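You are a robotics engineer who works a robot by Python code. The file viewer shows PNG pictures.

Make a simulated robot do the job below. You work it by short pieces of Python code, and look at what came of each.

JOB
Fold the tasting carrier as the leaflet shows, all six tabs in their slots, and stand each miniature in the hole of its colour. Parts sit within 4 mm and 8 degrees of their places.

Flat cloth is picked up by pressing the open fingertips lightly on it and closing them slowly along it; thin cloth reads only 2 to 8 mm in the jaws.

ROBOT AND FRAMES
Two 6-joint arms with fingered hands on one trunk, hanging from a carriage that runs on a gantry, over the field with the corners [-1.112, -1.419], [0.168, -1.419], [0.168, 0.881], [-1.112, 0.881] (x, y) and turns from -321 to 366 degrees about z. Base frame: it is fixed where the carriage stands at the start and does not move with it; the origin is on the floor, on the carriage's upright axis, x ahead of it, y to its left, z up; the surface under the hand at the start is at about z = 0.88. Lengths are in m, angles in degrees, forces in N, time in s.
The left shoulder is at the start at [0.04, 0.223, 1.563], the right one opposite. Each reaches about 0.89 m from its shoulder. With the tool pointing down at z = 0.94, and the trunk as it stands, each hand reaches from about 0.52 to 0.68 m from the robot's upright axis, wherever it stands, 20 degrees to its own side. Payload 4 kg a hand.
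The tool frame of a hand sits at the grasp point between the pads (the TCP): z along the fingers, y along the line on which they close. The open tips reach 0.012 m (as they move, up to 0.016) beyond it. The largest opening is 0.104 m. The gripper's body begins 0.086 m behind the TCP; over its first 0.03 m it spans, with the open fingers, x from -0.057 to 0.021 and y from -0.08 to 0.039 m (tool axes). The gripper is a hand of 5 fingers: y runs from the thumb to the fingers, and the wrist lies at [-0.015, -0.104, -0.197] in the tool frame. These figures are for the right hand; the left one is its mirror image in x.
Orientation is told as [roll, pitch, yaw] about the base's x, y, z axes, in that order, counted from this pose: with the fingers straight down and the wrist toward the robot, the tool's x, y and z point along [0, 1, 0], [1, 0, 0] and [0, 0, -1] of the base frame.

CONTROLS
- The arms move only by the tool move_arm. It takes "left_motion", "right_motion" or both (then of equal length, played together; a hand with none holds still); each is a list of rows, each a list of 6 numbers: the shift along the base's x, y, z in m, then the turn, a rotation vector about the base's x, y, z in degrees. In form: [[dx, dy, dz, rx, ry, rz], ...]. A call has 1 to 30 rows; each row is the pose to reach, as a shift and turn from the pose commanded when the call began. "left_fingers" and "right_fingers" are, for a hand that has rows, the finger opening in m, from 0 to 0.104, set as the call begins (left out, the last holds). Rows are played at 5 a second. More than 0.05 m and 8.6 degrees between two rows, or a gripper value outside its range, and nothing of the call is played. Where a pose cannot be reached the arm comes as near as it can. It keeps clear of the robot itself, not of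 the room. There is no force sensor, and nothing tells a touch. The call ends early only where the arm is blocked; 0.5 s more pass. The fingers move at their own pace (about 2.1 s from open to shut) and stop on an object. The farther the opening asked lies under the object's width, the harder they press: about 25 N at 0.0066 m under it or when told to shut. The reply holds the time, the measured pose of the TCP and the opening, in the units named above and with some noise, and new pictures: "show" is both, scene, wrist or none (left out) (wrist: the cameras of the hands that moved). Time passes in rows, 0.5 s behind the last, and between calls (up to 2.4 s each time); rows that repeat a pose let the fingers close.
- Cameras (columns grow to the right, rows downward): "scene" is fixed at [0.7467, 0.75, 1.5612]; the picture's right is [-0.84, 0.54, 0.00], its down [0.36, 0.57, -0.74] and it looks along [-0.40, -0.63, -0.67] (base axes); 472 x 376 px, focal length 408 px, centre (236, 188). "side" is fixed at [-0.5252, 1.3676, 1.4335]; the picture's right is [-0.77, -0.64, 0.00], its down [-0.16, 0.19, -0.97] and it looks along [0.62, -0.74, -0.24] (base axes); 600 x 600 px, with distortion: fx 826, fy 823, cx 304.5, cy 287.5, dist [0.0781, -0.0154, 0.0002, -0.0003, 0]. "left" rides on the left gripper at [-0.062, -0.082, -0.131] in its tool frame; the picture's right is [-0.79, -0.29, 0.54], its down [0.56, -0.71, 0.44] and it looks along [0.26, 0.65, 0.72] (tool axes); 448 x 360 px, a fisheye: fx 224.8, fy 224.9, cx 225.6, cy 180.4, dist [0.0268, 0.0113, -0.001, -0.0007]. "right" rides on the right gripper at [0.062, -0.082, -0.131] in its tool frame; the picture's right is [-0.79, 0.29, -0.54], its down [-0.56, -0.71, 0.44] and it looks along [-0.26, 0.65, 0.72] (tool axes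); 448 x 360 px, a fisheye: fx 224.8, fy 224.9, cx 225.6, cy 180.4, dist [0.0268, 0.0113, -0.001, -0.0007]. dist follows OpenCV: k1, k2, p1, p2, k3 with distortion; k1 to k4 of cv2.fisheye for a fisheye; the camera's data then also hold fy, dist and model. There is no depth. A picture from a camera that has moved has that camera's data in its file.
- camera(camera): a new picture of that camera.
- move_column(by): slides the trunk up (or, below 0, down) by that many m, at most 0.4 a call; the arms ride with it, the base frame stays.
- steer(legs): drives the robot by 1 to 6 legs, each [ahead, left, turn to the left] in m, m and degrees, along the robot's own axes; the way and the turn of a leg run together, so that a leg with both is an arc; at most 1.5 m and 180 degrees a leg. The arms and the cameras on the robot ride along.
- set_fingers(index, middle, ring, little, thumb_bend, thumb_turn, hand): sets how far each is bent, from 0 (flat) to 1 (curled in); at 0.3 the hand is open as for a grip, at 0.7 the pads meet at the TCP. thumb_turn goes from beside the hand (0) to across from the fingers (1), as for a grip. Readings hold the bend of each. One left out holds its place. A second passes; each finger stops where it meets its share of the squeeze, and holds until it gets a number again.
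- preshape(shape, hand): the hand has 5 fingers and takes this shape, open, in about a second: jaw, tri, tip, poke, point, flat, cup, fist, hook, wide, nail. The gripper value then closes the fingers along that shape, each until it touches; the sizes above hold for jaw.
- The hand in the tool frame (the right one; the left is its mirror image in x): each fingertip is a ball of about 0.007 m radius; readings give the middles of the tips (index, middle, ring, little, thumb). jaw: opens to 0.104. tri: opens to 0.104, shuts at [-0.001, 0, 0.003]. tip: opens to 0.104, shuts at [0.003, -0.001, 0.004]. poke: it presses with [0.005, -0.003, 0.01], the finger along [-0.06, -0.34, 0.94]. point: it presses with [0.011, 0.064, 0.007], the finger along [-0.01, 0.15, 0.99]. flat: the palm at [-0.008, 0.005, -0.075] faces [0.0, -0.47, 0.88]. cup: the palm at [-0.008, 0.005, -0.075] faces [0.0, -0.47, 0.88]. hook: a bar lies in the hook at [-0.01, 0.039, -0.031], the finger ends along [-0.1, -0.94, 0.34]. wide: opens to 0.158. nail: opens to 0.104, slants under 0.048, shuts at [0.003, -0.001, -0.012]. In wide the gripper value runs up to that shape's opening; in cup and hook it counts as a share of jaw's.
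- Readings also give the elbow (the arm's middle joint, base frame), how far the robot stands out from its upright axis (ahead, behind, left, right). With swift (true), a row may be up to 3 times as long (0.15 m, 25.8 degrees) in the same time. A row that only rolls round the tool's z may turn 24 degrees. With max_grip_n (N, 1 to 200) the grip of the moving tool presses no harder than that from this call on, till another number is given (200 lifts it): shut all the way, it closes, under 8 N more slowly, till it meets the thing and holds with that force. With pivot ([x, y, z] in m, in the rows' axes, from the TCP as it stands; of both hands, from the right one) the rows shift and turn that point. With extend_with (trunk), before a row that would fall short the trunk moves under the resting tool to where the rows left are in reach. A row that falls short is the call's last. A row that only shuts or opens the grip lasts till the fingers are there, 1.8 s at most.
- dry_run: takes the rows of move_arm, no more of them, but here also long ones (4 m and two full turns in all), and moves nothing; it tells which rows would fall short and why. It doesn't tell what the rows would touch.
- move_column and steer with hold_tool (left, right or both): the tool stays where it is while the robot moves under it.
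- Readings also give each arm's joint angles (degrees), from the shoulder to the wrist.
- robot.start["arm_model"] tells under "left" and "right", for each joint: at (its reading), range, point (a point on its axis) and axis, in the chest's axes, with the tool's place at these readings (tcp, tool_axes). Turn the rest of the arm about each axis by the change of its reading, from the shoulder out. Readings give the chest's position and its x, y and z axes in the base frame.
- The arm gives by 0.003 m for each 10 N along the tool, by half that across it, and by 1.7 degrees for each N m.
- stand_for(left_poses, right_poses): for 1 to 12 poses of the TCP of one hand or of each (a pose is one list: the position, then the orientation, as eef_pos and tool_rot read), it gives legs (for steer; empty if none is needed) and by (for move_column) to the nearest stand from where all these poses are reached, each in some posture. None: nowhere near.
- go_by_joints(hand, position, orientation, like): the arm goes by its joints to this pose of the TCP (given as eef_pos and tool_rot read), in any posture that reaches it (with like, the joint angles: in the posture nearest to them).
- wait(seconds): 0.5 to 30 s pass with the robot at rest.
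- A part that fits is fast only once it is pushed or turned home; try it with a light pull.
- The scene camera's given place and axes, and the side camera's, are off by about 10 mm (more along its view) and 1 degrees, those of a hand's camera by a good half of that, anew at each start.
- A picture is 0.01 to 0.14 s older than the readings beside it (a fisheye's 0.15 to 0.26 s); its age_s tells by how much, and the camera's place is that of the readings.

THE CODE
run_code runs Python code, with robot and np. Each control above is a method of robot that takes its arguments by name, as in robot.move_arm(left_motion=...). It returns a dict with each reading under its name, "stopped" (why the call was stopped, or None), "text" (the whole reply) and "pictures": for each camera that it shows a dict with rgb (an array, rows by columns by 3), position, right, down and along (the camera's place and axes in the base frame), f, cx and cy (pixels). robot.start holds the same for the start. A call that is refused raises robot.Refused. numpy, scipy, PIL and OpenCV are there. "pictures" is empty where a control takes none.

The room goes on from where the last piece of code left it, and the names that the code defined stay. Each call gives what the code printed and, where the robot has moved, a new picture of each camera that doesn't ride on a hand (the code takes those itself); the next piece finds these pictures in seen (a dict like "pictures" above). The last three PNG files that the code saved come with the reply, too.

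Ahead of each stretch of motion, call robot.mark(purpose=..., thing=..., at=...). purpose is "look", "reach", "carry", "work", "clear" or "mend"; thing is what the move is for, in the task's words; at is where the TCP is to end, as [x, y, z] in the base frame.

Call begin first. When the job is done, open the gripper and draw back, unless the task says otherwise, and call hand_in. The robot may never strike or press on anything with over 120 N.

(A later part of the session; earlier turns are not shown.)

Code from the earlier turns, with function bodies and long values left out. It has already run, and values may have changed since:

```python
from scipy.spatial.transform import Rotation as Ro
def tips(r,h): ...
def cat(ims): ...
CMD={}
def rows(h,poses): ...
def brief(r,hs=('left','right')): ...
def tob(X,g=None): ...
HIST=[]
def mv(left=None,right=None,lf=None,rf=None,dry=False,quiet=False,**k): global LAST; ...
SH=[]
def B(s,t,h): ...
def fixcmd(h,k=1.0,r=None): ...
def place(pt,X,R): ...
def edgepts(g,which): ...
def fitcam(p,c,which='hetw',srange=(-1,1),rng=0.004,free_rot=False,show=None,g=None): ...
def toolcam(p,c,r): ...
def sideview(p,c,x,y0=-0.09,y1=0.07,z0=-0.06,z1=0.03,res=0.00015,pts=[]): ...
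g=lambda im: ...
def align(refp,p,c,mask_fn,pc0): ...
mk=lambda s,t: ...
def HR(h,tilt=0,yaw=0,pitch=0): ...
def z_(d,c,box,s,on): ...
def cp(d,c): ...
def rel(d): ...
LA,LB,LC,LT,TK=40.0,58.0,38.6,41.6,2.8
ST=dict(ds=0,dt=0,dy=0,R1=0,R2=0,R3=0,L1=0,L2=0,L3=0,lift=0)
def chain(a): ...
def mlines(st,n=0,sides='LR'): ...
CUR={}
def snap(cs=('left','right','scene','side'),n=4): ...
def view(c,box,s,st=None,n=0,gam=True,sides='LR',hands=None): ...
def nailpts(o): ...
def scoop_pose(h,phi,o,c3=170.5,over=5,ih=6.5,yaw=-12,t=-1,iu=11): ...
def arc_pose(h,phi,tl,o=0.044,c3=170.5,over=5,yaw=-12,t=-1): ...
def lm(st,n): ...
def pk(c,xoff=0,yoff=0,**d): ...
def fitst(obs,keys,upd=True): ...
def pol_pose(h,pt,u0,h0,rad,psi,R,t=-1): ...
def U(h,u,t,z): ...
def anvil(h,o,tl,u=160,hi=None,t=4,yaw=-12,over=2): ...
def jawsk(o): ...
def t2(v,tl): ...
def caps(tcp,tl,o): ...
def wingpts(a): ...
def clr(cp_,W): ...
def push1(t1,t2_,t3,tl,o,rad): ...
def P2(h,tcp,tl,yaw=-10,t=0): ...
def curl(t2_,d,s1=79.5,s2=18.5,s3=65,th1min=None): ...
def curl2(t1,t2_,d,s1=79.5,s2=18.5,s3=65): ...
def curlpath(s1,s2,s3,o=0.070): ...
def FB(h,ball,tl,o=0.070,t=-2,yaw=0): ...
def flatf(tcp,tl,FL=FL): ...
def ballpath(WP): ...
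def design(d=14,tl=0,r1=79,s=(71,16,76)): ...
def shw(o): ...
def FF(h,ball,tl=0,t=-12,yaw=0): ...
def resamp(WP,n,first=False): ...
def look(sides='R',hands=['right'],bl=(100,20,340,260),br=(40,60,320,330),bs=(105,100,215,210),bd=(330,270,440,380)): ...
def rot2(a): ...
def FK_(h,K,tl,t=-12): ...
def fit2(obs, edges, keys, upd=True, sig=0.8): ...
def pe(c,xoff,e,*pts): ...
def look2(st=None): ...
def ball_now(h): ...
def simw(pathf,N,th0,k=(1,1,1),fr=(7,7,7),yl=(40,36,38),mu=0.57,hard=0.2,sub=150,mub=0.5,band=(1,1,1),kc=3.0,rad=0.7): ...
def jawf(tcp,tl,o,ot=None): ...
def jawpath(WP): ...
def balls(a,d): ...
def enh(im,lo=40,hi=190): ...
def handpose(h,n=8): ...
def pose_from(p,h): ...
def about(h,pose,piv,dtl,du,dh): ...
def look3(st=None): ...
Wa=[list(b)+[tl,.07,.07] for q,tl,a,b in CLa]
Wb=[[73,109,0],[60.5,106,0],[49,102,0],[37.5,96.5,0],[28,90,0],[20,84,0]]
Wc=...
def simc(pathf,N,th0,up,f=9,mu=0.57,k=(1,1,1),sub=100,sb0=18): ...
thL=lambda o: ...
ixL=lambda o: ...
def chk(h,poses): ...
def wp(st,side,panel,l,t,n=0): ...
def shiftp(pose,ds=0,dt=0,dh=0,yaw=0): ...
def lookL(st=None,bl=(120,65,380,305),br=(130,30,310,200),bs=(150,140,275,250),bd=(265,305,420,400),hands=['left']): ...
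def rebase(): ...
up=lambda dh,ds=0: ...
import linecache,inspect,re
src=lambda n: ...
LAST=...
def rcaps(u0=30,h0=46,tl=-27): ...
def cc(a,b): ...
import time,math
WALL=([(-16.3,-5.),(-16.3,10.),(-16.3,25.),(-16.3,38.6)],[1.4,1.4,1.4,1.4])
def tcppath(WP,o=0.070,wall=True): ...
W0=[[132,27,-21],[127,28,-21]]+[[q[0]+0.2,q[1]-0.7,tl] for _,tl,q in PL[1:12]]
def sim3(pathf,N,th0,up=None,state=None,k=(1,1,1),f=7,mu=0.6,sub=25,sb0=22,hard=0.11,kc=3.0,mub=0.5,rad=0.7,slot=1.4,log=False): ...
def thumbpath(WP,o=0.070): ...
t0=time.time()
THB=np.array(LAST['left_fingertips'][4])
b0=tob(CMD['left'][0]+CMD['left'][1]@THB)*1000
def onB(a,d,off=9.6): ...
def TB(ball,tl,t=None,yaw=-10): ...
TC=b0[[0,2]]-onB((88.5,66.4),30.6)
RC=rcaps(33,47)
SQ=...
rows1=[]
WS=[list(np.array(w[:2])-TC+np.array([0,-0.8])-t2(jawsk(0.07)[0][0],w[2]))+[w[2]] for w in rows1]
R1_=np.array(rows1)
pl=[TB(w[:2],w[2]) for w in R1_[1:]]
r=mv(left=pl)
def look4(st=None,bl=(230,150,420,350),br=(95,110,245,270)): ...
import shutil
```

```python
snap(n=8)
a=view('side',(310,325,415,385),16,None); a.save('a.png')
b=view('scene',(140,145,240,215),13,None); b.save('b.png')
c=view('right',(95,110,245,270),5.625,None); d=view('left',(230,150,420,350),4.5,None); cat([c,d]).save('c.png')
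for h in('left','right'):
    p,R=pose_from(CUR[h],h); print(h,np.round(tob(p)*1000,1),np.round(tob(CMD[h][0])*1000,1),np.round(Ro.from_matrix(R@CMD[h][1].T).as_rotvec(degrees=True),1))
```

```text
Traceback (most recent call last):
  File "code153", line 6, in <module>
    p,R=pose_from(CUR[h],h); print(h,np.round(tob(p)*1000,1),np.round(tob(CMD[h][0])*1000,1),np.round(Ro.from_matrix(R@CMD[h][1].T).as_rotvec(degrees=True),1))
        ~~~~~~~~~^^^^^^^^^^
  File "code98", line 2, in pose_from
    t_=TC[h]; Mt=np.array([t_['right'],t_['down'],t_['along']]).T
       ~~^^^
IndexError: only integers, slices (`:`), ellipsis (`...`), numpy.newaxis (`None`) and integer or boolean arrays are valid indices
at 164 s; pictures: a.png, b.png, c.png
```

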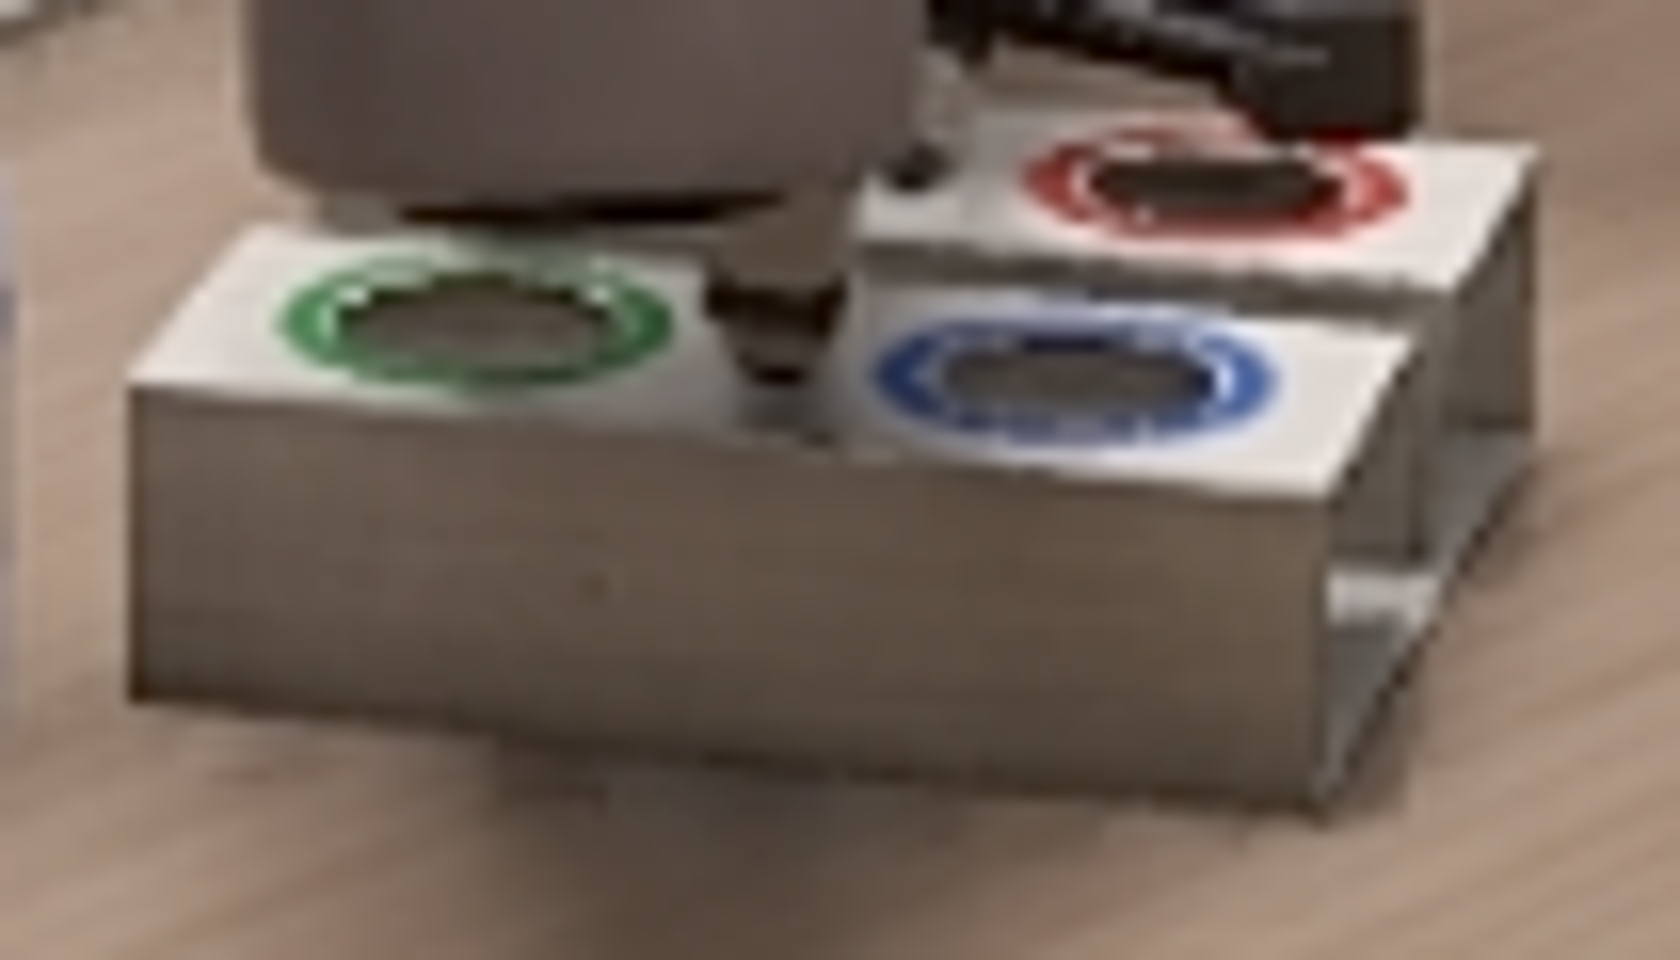

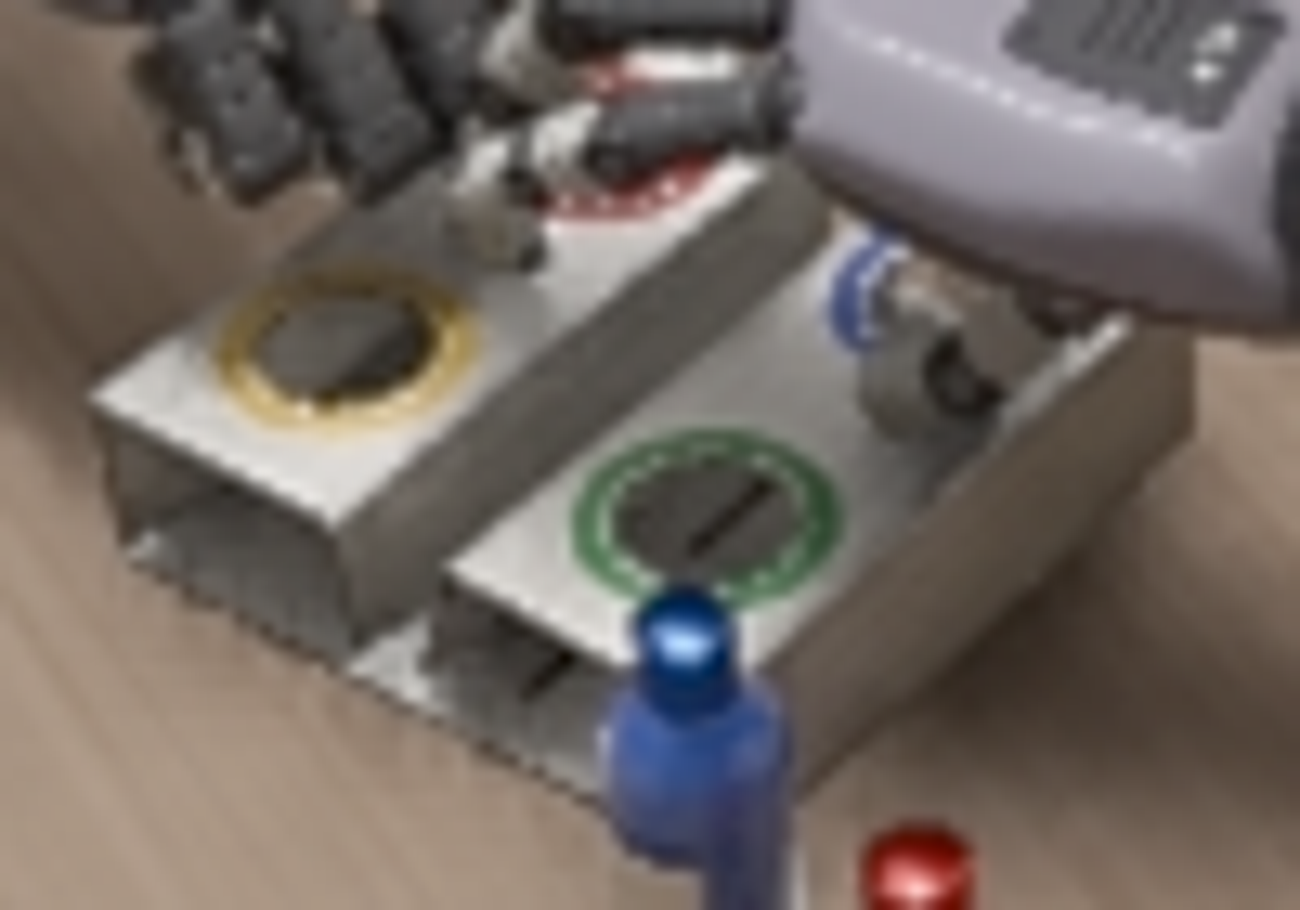

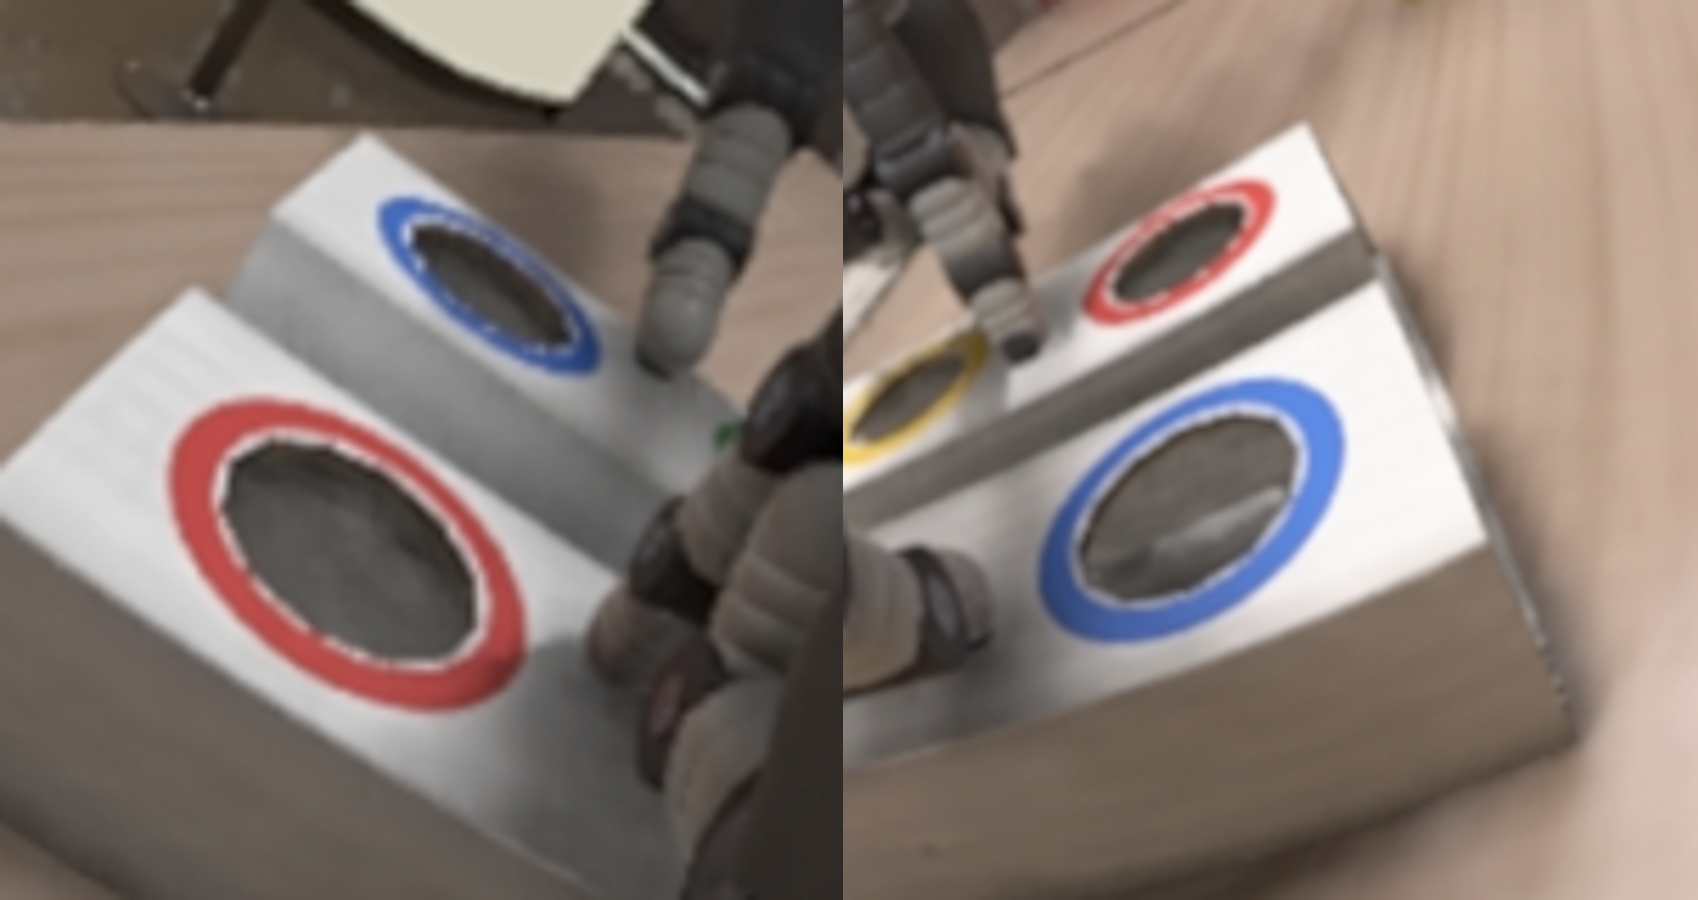

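```python
TOFF=TC.copy()
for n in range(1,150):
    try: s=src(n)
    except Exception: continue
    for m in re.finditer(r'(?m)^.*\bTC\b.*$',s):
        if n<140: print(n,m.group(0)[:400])
import types
used=set()
for k_,v in list(globals().items()):
    if isinstance(v,types.FunctionType) and k_ not in('sim3','TB','onB','rcaps','cc','thumbpath','tcppath'): used|=set(v.__code__.co_names)
print([x for x in('b0','RC','PL','PK','W0','SQ','TB','RT','WALL','WS','THB','R1_','cc','onB','src','ks','st','W','Q','k','f','s','a','b','c','d') if x in used])
```

```text
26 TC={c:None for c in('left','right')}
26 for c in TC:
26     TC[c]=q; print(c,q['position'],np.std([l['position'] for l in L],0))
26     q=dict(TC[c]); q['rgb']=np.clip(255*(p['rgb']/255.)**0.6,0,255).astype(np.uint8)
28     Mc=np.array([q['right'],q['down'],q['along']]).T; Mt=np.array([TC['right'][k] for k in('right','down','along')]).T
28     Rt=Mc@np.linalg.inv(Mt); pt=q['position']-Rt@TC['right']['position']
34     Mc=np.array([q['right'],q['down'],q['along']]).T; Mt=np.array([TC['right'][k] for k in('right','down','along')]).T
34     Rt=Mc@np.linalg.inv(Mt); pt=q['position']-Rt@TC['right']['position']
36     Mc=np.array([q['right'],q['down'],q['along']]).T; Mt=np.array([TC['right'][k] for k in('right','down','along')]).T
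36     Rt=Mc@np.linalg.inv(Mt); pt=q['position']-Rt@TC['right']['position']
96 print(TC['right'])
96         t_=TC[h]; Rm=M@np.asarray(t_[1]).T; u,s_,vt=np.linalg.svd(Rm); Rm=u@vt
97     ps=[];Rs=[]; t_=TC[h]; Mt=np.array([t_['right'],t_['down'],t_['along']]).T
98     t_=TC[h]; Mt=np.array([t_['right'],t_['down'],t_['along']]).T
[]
at 164 s; pictures: none, as the robot has not moved
```

```python
TC={}
for c in('left','right'):
    L=[toolcam(d_[c],c,d_['r']) for d_ in SH if c in d_]; q=dict(L[0])
    for k_ in('position','right','down','along'): q[k_]=np.median([l[k_] for l in L],0)
    TC[c]=q; print(c,len(L),q['position'])
def truep():
    for h in('left','right'):
        p,R=pose_from(CUR[h],h); print(h,'true',np.round(tob(p)*1000,1),'err',np.round((tob(p)-tob(CMD[h][0]))*1000,1),np.round(Ro.from_matrix(R@CMD[h][1].T).as_rotvec(degrees=True),1))
truep()
for d_ in SH[-4:]:
    print([np.round(tob(pose_from(d_[h],h)[0])*1000,1) for h in('left','right')],d_['r']['right_fingertips'][0],d_['r']['left_fingertips'][4])
obs=pk('side',c3_L_N_o=(1418,335),c3_L_F_o=(255,228),c2_L_N_o=(1325,498),c2_L_F_o=(130,380),h_L_N_o=(1075,378),h_L_F_o=(475,324),c1_L_F_o=(130,700),c1_L_N_o=(1318,812),c2_R_N_o=(1540,148),c3_R_N_o=(1450,290),h_R_N_o=(1215,185))
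obs+=pk('scene',h_R_F_o=(345,346),c2_R_F_o=(90,398),c3_R_F_o=(338,522),h_L_F_o=(708,518),c3_L_F_o=(447,570),c1_L_N_o=(1195,425),e_L_F_m=(425,662))
obs+=pk('right',h_R_N_o=(350,552),c3_R_N_o=(194,287),c3_L_N_o=(273,215),c2_L_N_o=(363,130),h_L_N_o=(490,286))
obs+=pk('left',843,c2_L_N_o=(1486,543),h_L_N_o=(1190,506),c2_R_N_o=(1305,123),c3_L_N_o=(1379,277),c3_R_N_o=(1355,228),h_R_N_o=(1180,251))
fit2(obs,[],['ds','dt','dy','L1','L2','L3'])
look4(ST)
```

```text
left 60 [-0.05809578 -0.07817171 -0.12921634]
right 61 [ 0.05501637 -0.07884458 -0.13343724]
left true [28.8  3.2 81.6] err [-3.1  1.7  1.2] [-0.2 -0.2  0. ]
right true [-37.4   5.   47.7] err [-0.6  1.   2.6] [0.4 0.2 0.2]
[array([130.4,   0.6,  26.6]), array([-37.4,   4.3,  49.6])] [0.0055, 0.0013, 0.0027] [0.0004, -0.0429, 0.0034]
[array([24.3,  1.1, 93.7]), array([-36.6,   6.5,  48.2])] [0.0055, 0.0013, 0.0027] [-0.0006, -0.0405, 0.0041]
[array([28.8,  3.2, 81.6]), array([-37.4,   5. ,  47.7])] [0.0053, -0.0017, 0.0033] [0.0009, -0.0405, 0.0025]
[array([28.8,  3.2, 81.6]), array([-37.4,   5. ,  47.7])] [0.0053, -0.0017, 0.0033] [0.0009, -0.0405, 0.0025]
{'ds': (1.2, 0.6), 'dt': (0.1, 0.3), 'dy': (-0.0, 0.2), 'L1': (91.4, 1.0), 'L2': (85.8, 1.1), 'L3': (68.3, 2.4)} rms 0.65 [ 1.2  0.8 -0.6  0.1 -0.5 -1. ] edge res []
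L [[74.0, -1.4], [73.0, 38.6], [15.1, 41.4], [-2.1, 3.5]]
at 164 s; pictures: a.png, b.png
```

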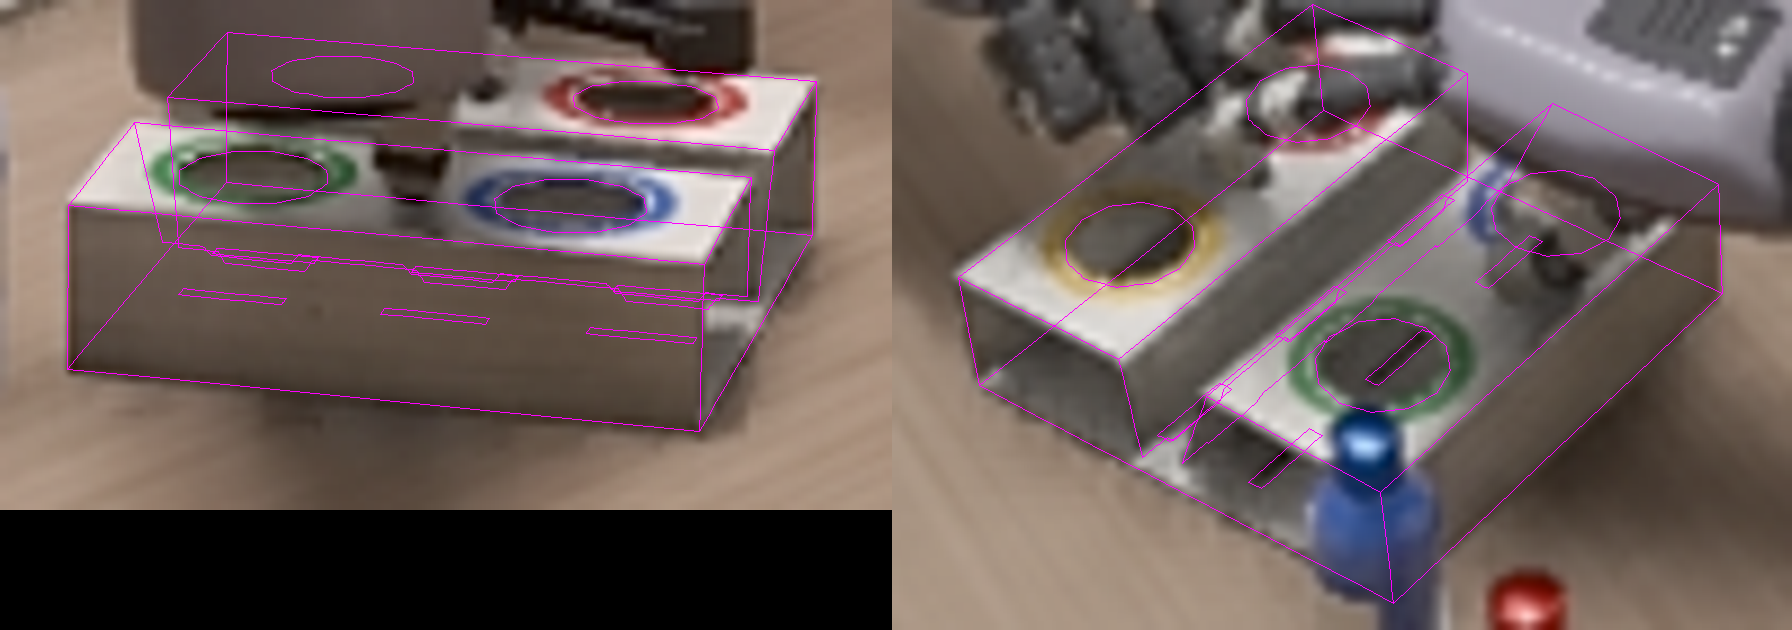

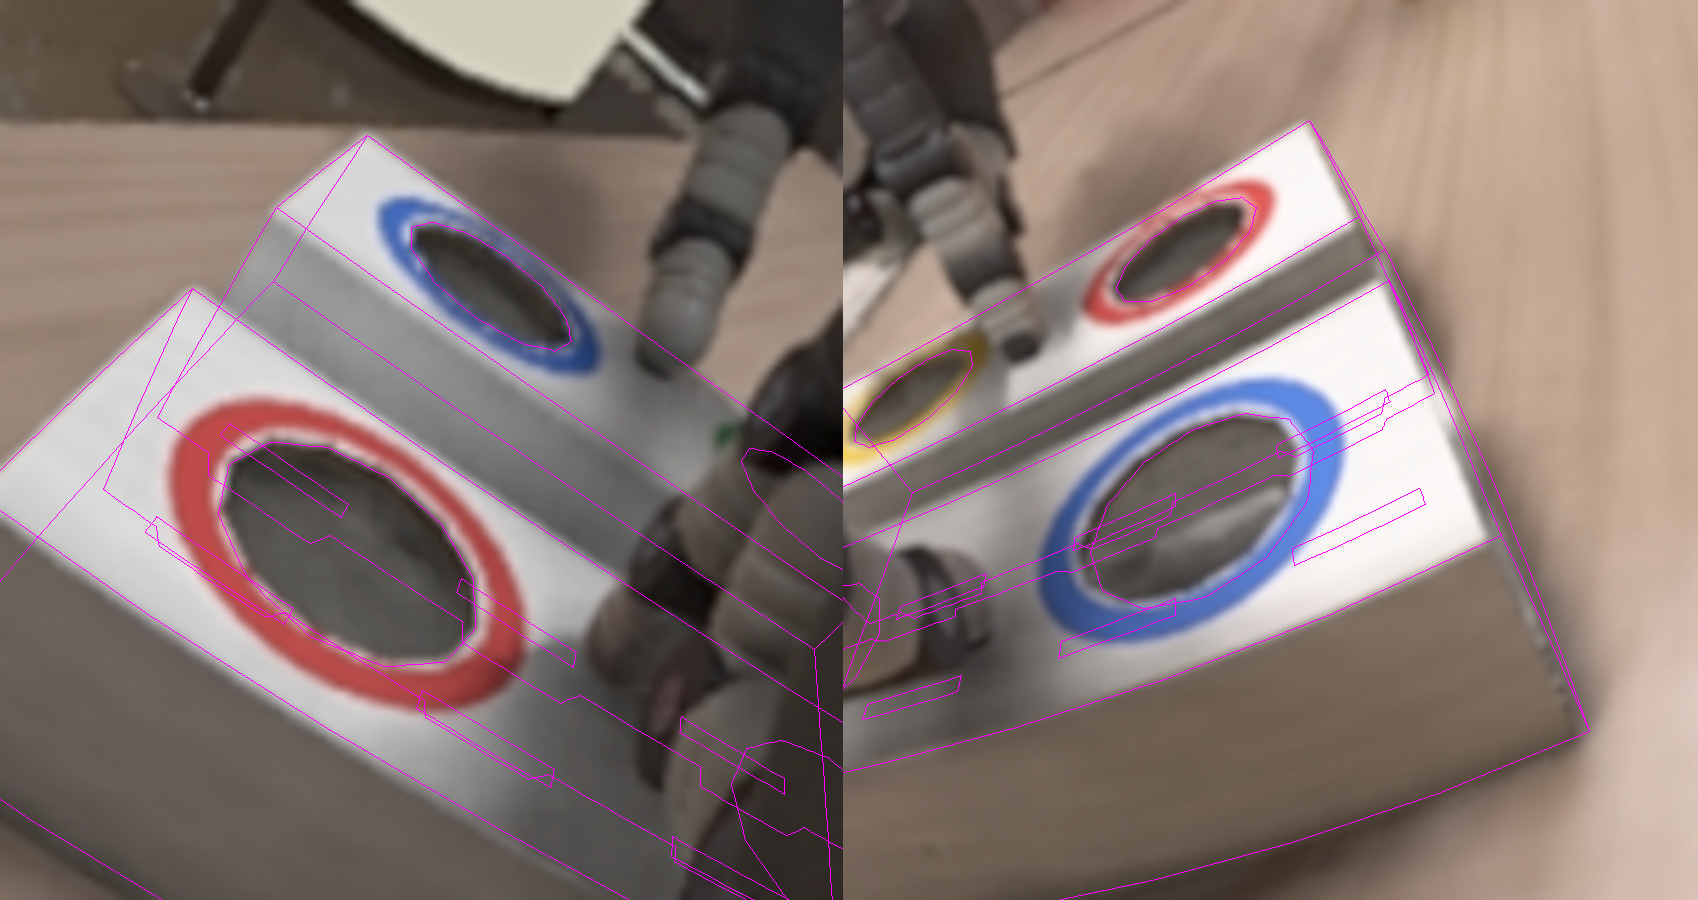

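```python
rebase()
def onA(a,l,off=8.8):
    f=np.radians(a[0]); e=np.array([np.cos(f),np.sin(f)]); n=np.array([-e[1],e[0]]); return np.array([74,-1.4])+l*e-off*n
def jaw2(fb,tb):   # finger ball, thumb ball -> tcp, tilt, opening
    from scipy.optimize import brentq
    D=np.linalg.norm(tb-fb); g=lambda o:np.array(jawsk(o)[2][0])-np.array(jawsk(o)[0][0])
    o=brentq(lambda o:np.linalg.norm(g(o))-D,0.02,0.104)
    ang=lambda v:np.degrees(np.arctan2(-v[1],-v[0])); tl=ang(fb-tb)-ang(t2(g(o),0))
    return fb-t2(jawsk(o)[2][0],tl),tl,o
for a,d_,l in [((62,57,69),18,30),((68,64,70),18,30),((74,72,72),18,30),((79,80,75),18,30),((82,87,78),18,30),((84,91,82),18,30),((88,88,88),18,29),((90,87,92),18,28),((90,90,90),18,27)]:
    fb,tb=balls(a,d_),onA(a,l); tcp,tl,o=jaw2(fb,tb); W,Q=wingpts(a); c=caps(tcp,tl,o)
    print(a,'fb',np.round(fb,1),'tb',np.round(tb,1),'tcp',np.round(tcp,1),round(tl,1),round(o,4),'tip',np.round(Q[3],1),'clr',[round(clr((x[0][3:],x[1][3:]),W),1) for x in c],'L-R',round(cc(c[1],RC),1))
print(np.round(jawsk(0.07)[0][0],1),np.round(jawsk(0.07)[2][0],1),LAST['left_fingertips'])
for h_ in HIST[-60:]:
    if h_['right_shape']=='jaw' and 0.05<h_['right_opening']<0.08: print(h_['time'],h_['right_opening'],h_['right_bend'],(np.array(h_['right_fingertips'])[:,1:]*1000).round(1).tolist())
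```

```text
axis check [-0. -0.  0.] 23.38101682288355
(62, 57, 69) fb [45.7 90.5] tb [95.9 21. ] tcp [74.3 58.3] -55.3 0.072 tip [23.5 78.9] clr [2.9, 2.0] L-R 62.3
(68, 64, 70) fb [30.3 79.8] tb [93.4 23.1] tcp [64.7 54.8] -43.1 0.0711 tip [11.6 63.2] clr [2.0, 1.8] L-R 47.0
(74, 72, 72) fb [17.6 65. ] tb [90.7 25. ] tcp [56.2 49. ] -29.8 0.0697 tip [ 4.2 43.9] clr [1.0, 1.5] L-R 34.2
(79, 80, 75) fb [10.1 49. ] tb [88.4 26.4] tcp [50.4 42.1] -17.3 0.0677 tip [ 3. 25.] clr [-0.1, 1.2] L-R 28.5
(82, 87, 78) fb [ 7.9 36. ] tb [86.9 27.1] tcp [47.8 36.1] -7.6 0.0658 tip [ 6.4 11. ] clr [-1.1, 0.9] L-R 27.0
(84, 91, 82) fb [ 8.2 27.8] tb [85.9 27.5] tcp [47.  32.3] -1.4 0.0639 tip [11.   2.9] clr [-1.8, 0.5] L-R 23.3
(88, 88, 88) fb [ 7.3 25.6] tb [83.8 27.3] tcp [45.4 31.1] 0.1 0.0627 tip [13.2  1.2] clr [-1.4, -0.3] L-R 21.1
(90, 87, 92) fb [ 7.4 23.8] tb [82.8 26.6] tcp [44.8 29.9] 0.9 0.0617 tip [15.4  0. ] clr [-1.2, -1.3] L-R 20.2
(90, 90, 90) fb [ 7.6 20.6] tb [82.8 25.6] tcp [44.8 27.8] 2.6 0.0616 tip [16. -3.] clr [-1.6, -1.1] L-R 19.3
[-42.    3.6] [41.7  5.3] [[-0.0096, 0.0425, 0.0037], [0.0102, 0.042, 0.0039], [0.0297, 0.0419, 0.0003], [0.052, 0.0417, -0.0125], [0.0009, -0.0405, 0.0025]]
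62.6 0.072 [0.43, 0.43, 0.43, 0.43, 0.41, 0.99] [[42.1, 3.5], [42.2, 3.0], [41.4, 0.0], [41.6, -13.1], [-43.3, 2.8]]
64.7 0.0709 [0.43, 0.43, 0.43, 0.43, 0.42, 0.99] [[42.1, 3.5], [42.2, 3.0], [41.4, 0.0], [41.6, -13.1], [-43.4, 2.2]]
66.6 0.0702 [0.43, 0.43, 0.43, 0.43, 0.43, 0.99] [[42.1, 3.5], [42.2, 3.0], [41.4, 0.0], [41.6, -13.1], [-42.8, 3.9]]
69.7 0.0718 [0.42, 0.43, 0.43, 0.43, 0.43, 0.99] [[42.1, 3.5], [41.9, 4.0], [41.4, 0.0], [41.6, -13.1], [-42.8, 3.9]]
71.7 0.0716 [0.43, 0.43, 0.43, 0.43, 0.43, 0.99] [[42.1, 3.5], [41.9, 4.0], [41.4, 0.0], [41.6, -13.1], [-42.8, 3.9]]
72.5 0.0716 [0.43, 0.43, 0.43, 0.43, 0.43, 0.99] [[42.1, 3.5], [41.9, 4.0], [41.4, 0.0], [41.6, -13.1], [-42.8, 3.9]]
89.7 0.0752 [0.41, 0.42, 0.41, 0.41, 0.41, 0.99] [[43.9, 4.4], [44.3, 3.9], [43.8, 1.0], [44.0, -13.7], [-44.0, 2.8]]
91.4 0.0752 [0.41, 0.41, 0.41, 0.41, 0.41, 0.99] [[43.9, 4.4], [45.3, 4.4], [43.8, 1.0], [44.0, -13.7], [-44.0, 2.8]]
92.5 0.0546 [0.48, 0.47, 0.46, 0.46, 0.5, 1.0] [[34.6, 3.5], [36.8, 4.3], [37.6, -0.2], [38.7, -13.2], [-31.1, 2.9]]
95.3 0.0589 [0.48, 0.48, 0.48, 0.5, 0.46, 1.0] [[34.6, 3.5], [36.0, 4.5], [36.6, -0.6], [34.3, -13.2], [-36.6, 3.6]]
96.8 0.0588 [0.49, 0.48, 0.48, 0.5, 0.46, 1.0] [[34.6, 3.5], [34.5, 4.0], [36.6, -0.6], [33.9, -11.6], [-37.6, 3.0]]
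98.7 0.0556 [0.5, 0.49, 0.49, 0.5, 0.48, 1.0] [[32.6, 3.6], [33.8, 3.7], [34.1, 0.2], [33.9, -11.6], [-37.3, 2.8]]
100.7 0.0726 [0.43, 0.42, 0.43, 0.45, 0.42, 0.99] [[42.6, 4.1], [43.5, 3.5], [43.4, -0.4], [41.1, -11.6], [-44.2, 2.9]]
103.7 0.0563 [0.49, 0.49, 0.49, 0.49, 0.48, 1.0] [[35.3, 4.4], [35.1, 3.0], [35.1, 1.5], [34.8, -11.9], [-37.9, 3.4]]
106.5 0.0569 [0.48, 0.48, 0.49, 0.51, 0.48, 1.0] [[35.3, 4.4], [35.1, 3.0], [33.7, 1.2], [32.5, -12.2], [-37.2, 2.5]]
108.8 0.057 [0.49, 0.49, 0.49, 0.52, 0.48, 1.0] [[35.3, 4.4], [35.1, 3.0], [33.7, 1.2], [32.2, -13.1], [-38.1, 2.7]]
110.7 0.057 [0.48, 0.49, 0.49, 0.51, 0.48, 1.0] [[35.3, 4.4], [35.1, 3.0], [33.7, 1.2], [32.5, -11.5], [-37.3, 2.5]]
112.7 0.056 [0.49, 0.49, 0.5, 0.51, 0.49, 1.0] [[34.1, 3.6], [33.9, 3.7], [34.2, 1.0], [32.5, -11.5], [-38.4, 3.3]]
114.0 0.0563 [0.49, 0.49, 0.5, 0.51, 0.48, 1.0] [[34.1, 3.6], [33.9, 3.7], [34.2, 1.0], [32.5, -11.5], [-39.2, 2.7]]
115.8 0.0563 [0.49, 0.49, 0.5, 0.51, 0.47, 1.0] [[34.1, 3.6], [33.9, 3.7], [34.2, 1.0], [32.5, -11.5], [-39.2, 2.7]]
118.3 0.0566 [0.5, 0.5, 0.53, 0.52, 0.46, 1.0] [[32.7, 4.7], [32.7, 4.2], [29.9, 0.0], [31.2, -12.1], [-40.3, 3.8]]
122.3 0.0567 [0.49, 0.5, 0.52, 0.53, 0.47, 1.0] [[33.9, 3.7], [34.5, 4.1], [31.1, -0.3], [29.2, -12.6], [-39.0, 3.4]]
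134.8 0.0732 [0.42, 0.43, 0.42, 0.43, 0.42, 0.99] [[43.8, 4.0], [43.5, 4.5], [42.7, -0.4], [42.1, -12.4], [-44.5, 3.1]]
at 164 s; pictures: none, as the robot has not moved
```

```python
pts=[((58.5,55),-42,-4,-10),((65,57.5),-43,-4,-9.5),((74,58.5),-44.5,-4.5,-8.5),((84,57.5),-46,-5,-7),((94,55),-47.5,-6,-5.5),((102,50),-49,-7,-4),((105,43),-50,-8,-3)]
pl=[TB(b_,tl,t,y) for b_,tl,t,y in pts]
d=mv(left=pl,dry=True)
if 'every row' in d['text']:
    robot.mark(purpose='reach',thing='left wing: thumb behind its outer wall, fingers over its end panel',at=[float(v) for v in pl[-1][0]])
    r=mv(left=pl); brief(r,['right'])
    ST.update(L1=62,L2=57,L3=69)
    snap(n=8); truep()
    a=view('side',(300,305,420,390),7.5,ST,hands=['left']); b=view('scene',(140,130,255,220),7.5,ST,hands=['left']); cat([a,b]).save('a.png')
    c=view('right',(95,60,265,250),4.7,ST); e=view('left',(190,110,420,350),3.75,ST); cat([c,e]).save('b.png')
```

```text
left hand would fall short: row 7 (row 7: the arm is stretched; short by 0.008 m and 1.0 degrees; the last pose is in reach with the trunk moved by -0.1 m; with extend_with the robot looks for a place from which the rows are in reach)
left fingertips at the last pose, as now bent (base frame): [[0.393, 0.089, 0.987], [0.41, 0.097, 0.987], [0.427, 0.108, 0.99], [0.442, 0.128, 0.997], [0.378, 0.142, 0.924]]
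at 164 s; pictures: scene, side
```

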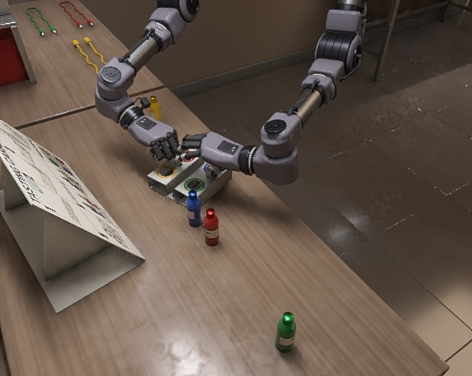

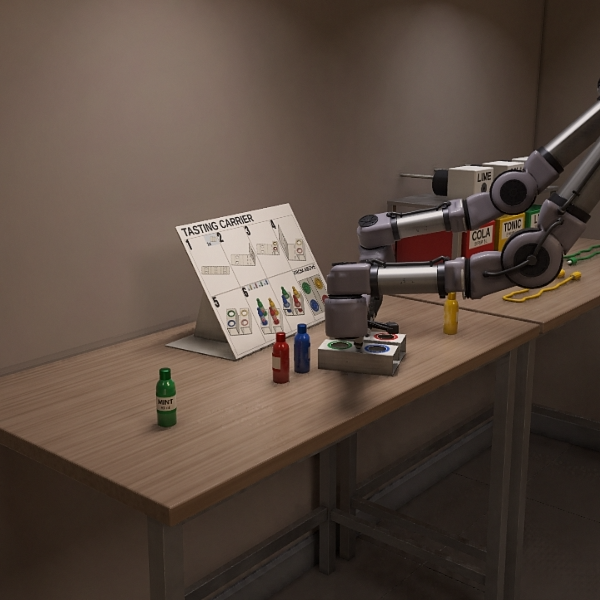

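```python
pts=[((58.5,55),-42,-4,-10),((65,57.5),-42,-4,-10),((74,58.5),-42,-4.5,-10),((84,57.5),-42,-5,-9.5),((94,56),-41.5,-6,-9),((103,54),-41,-7,-8.5),((109,51),-40.5,-8,-8)]
pl=[TB(b_,tl,t,y) for b_,tl,t,y in pts]
RW=[(45,93,-40,-7),(37,85,-38.5,-6),(29.5,77,-36,-5),(23,68,-31.5,-4),(17.5,59,-26,-3),(14,50,-19,-2),(12,42,-12,-1),(11.5,35,-6.5,0),(12,29,-2,0)]
pr_=[FB('left',w[:2],w[2],0.070,-4,w[3]) for w in RW]
r=robot.dry_run(left_motion=rows('left',pl+pr_)); print(r['text'])
def jp(WP):
    g=jawpath(WP); return lambda u:g(u)+[WALL]
WR=[[w[0],w[1],w[2],.07,.07] for w in RW]+[[10.5,28,-0.5,.066,.066],[8,26.5,1,.061,.061]]
for k in[(1,1,1),(1,1.5,1),(1,2,1)]:
  for mu in(0.25,0.45,0.8):
    a,s,bad=sim3(jp(WR),len(WR)-1,(62,57,69),(62,57,69),k=k,mu=mu,sub=20); print(k,mu,[x[0] for x in a[2::2]],a[-3][3],a[-1][2],bad)
```

```text
every row is in reach
left fingertips at the last pose, as now bent (base frame): [[0.41, 0.053, 0.911], [0.427, 0.06, 0.911], [0.446, 0.067, 0.915], [0.465, 0.077, 0.928], [0.386, 0.133, 0.909]]
(1, 1, 1) 0.25 [[65.0, 68.0, 71.0], [68.0, 80.0, 71.0], [71.0, 89.0, 75.0], [71.0, 98.0, 76.0], [89.0, 81.0, 96.0]] [((0, 'b', 0, 2), 24.4, 0.83, -0.25), ((1, 'v', 1), 0.4, 0.27, 0.07)] [14.6, 7.0] 0
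(1, 1, 1) 0.45 [[65.0, 68.0, 70.0], [70.0, 80.0, 71.0], [71.0, 91.0, 71.0], [72.0, 100.0, 71.0], [89.0, 84.0, 93.0]] [((0, 'b', 0, 2), 22.0, 0.68, -0.45), ((1, 'v', 1), 0.4, 0.08, 0.45)] [14.3, 4.3] 0
(1, 1, 1) 0.8 [[65.0, 68.0, 70.0], [70.0, 80.0, 71.0], [73.0, 91.0, 71.0], [73.0, 101.0, 71.0], [89.0, 86.0, 90.0]] [((0, 'b', 0, 2), 19.4, 0.57, -0.72)] [13.9, 2.2] 0
(1, 1.5, 1) 0.25 [[66.0, 67.0, 71.0], [68.0, 75.0, 79.0], [71.0, 76.0, 90.0], [71.0, 74.0, 98.0], [90.0, 56.0, 109.0]] [((0, 'v', 3), 0.3, 1.0, -0.25), ((1, 'v', 1), 0.4, 0.83, -0.18)] [15.7, 31.2] 0
(1, 1.5, 1) 0.45 [[66.0, 67.0, 71.0], [71.0, 78.0, 74.0], [76.0, 87.0, 77.0], [75.0, 89.0, 88.0], [89.0, 74.0, 101.0]] [((0, 'b', 0, 2), 29.2, 1.1, -0.45)] [14.9, 13.3] 0
(1, 1.5, 1) 0.8 [[66.0, 67.0, 71.0], [71.0, 78.0, 74.0], [76.0, 87.0, 77.0], [76.0, 97.0, 77.0], [89.0, 87.0, 90.0]] [((0, 'b', 0, 2), 18.8, 1.04, -0.55)] [13.9, 2.0] 1
(1, 2, 1) 0.25 [[67.0, 65.0, 74.0], [69.0, 69.0, 86.0], [71.0, 68.0, 96.0], [71.0, 67.0, 100.0], [89.0, 50.0, 111.0]] [((0, 'b', 1, 2), 40.4, 0.16, -0.25), ((0, 'v', 3), 0.7, 0.9, -0.25), ((1, 'v', 1), 0.4, 0.96, -0.18)] [16.3, 37.1] 0
(1, 2, 1) 0.45 [[67.0, 65.0, 74.0], [74.0, 75.0, 79.0], [76.0, 80.0, 87.0], [75.0, 80.0, 96.0], [90.0, 66.0, 106.0]] [((0, 'b', 0, 2), 37.2, 1.09, -0.45)] [15.3, 21.3] 0
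(1, 2, 1) 0.8 [[67.0, 65.0, 74.0], [74.0, 75.0, 79.0], [78.0, 84.0, 83.0], [79.0, 94.0, 84.0], [89.0, 86.0, 91.0]] [((0, 'b', 0, 2), 18.2, 1.36, -0.64), ((0, 'b', 1, 2), 1.5, 0.12, -0.34)] [14.0, 2.1] 0
at 164 s; pictures: scene, side
```

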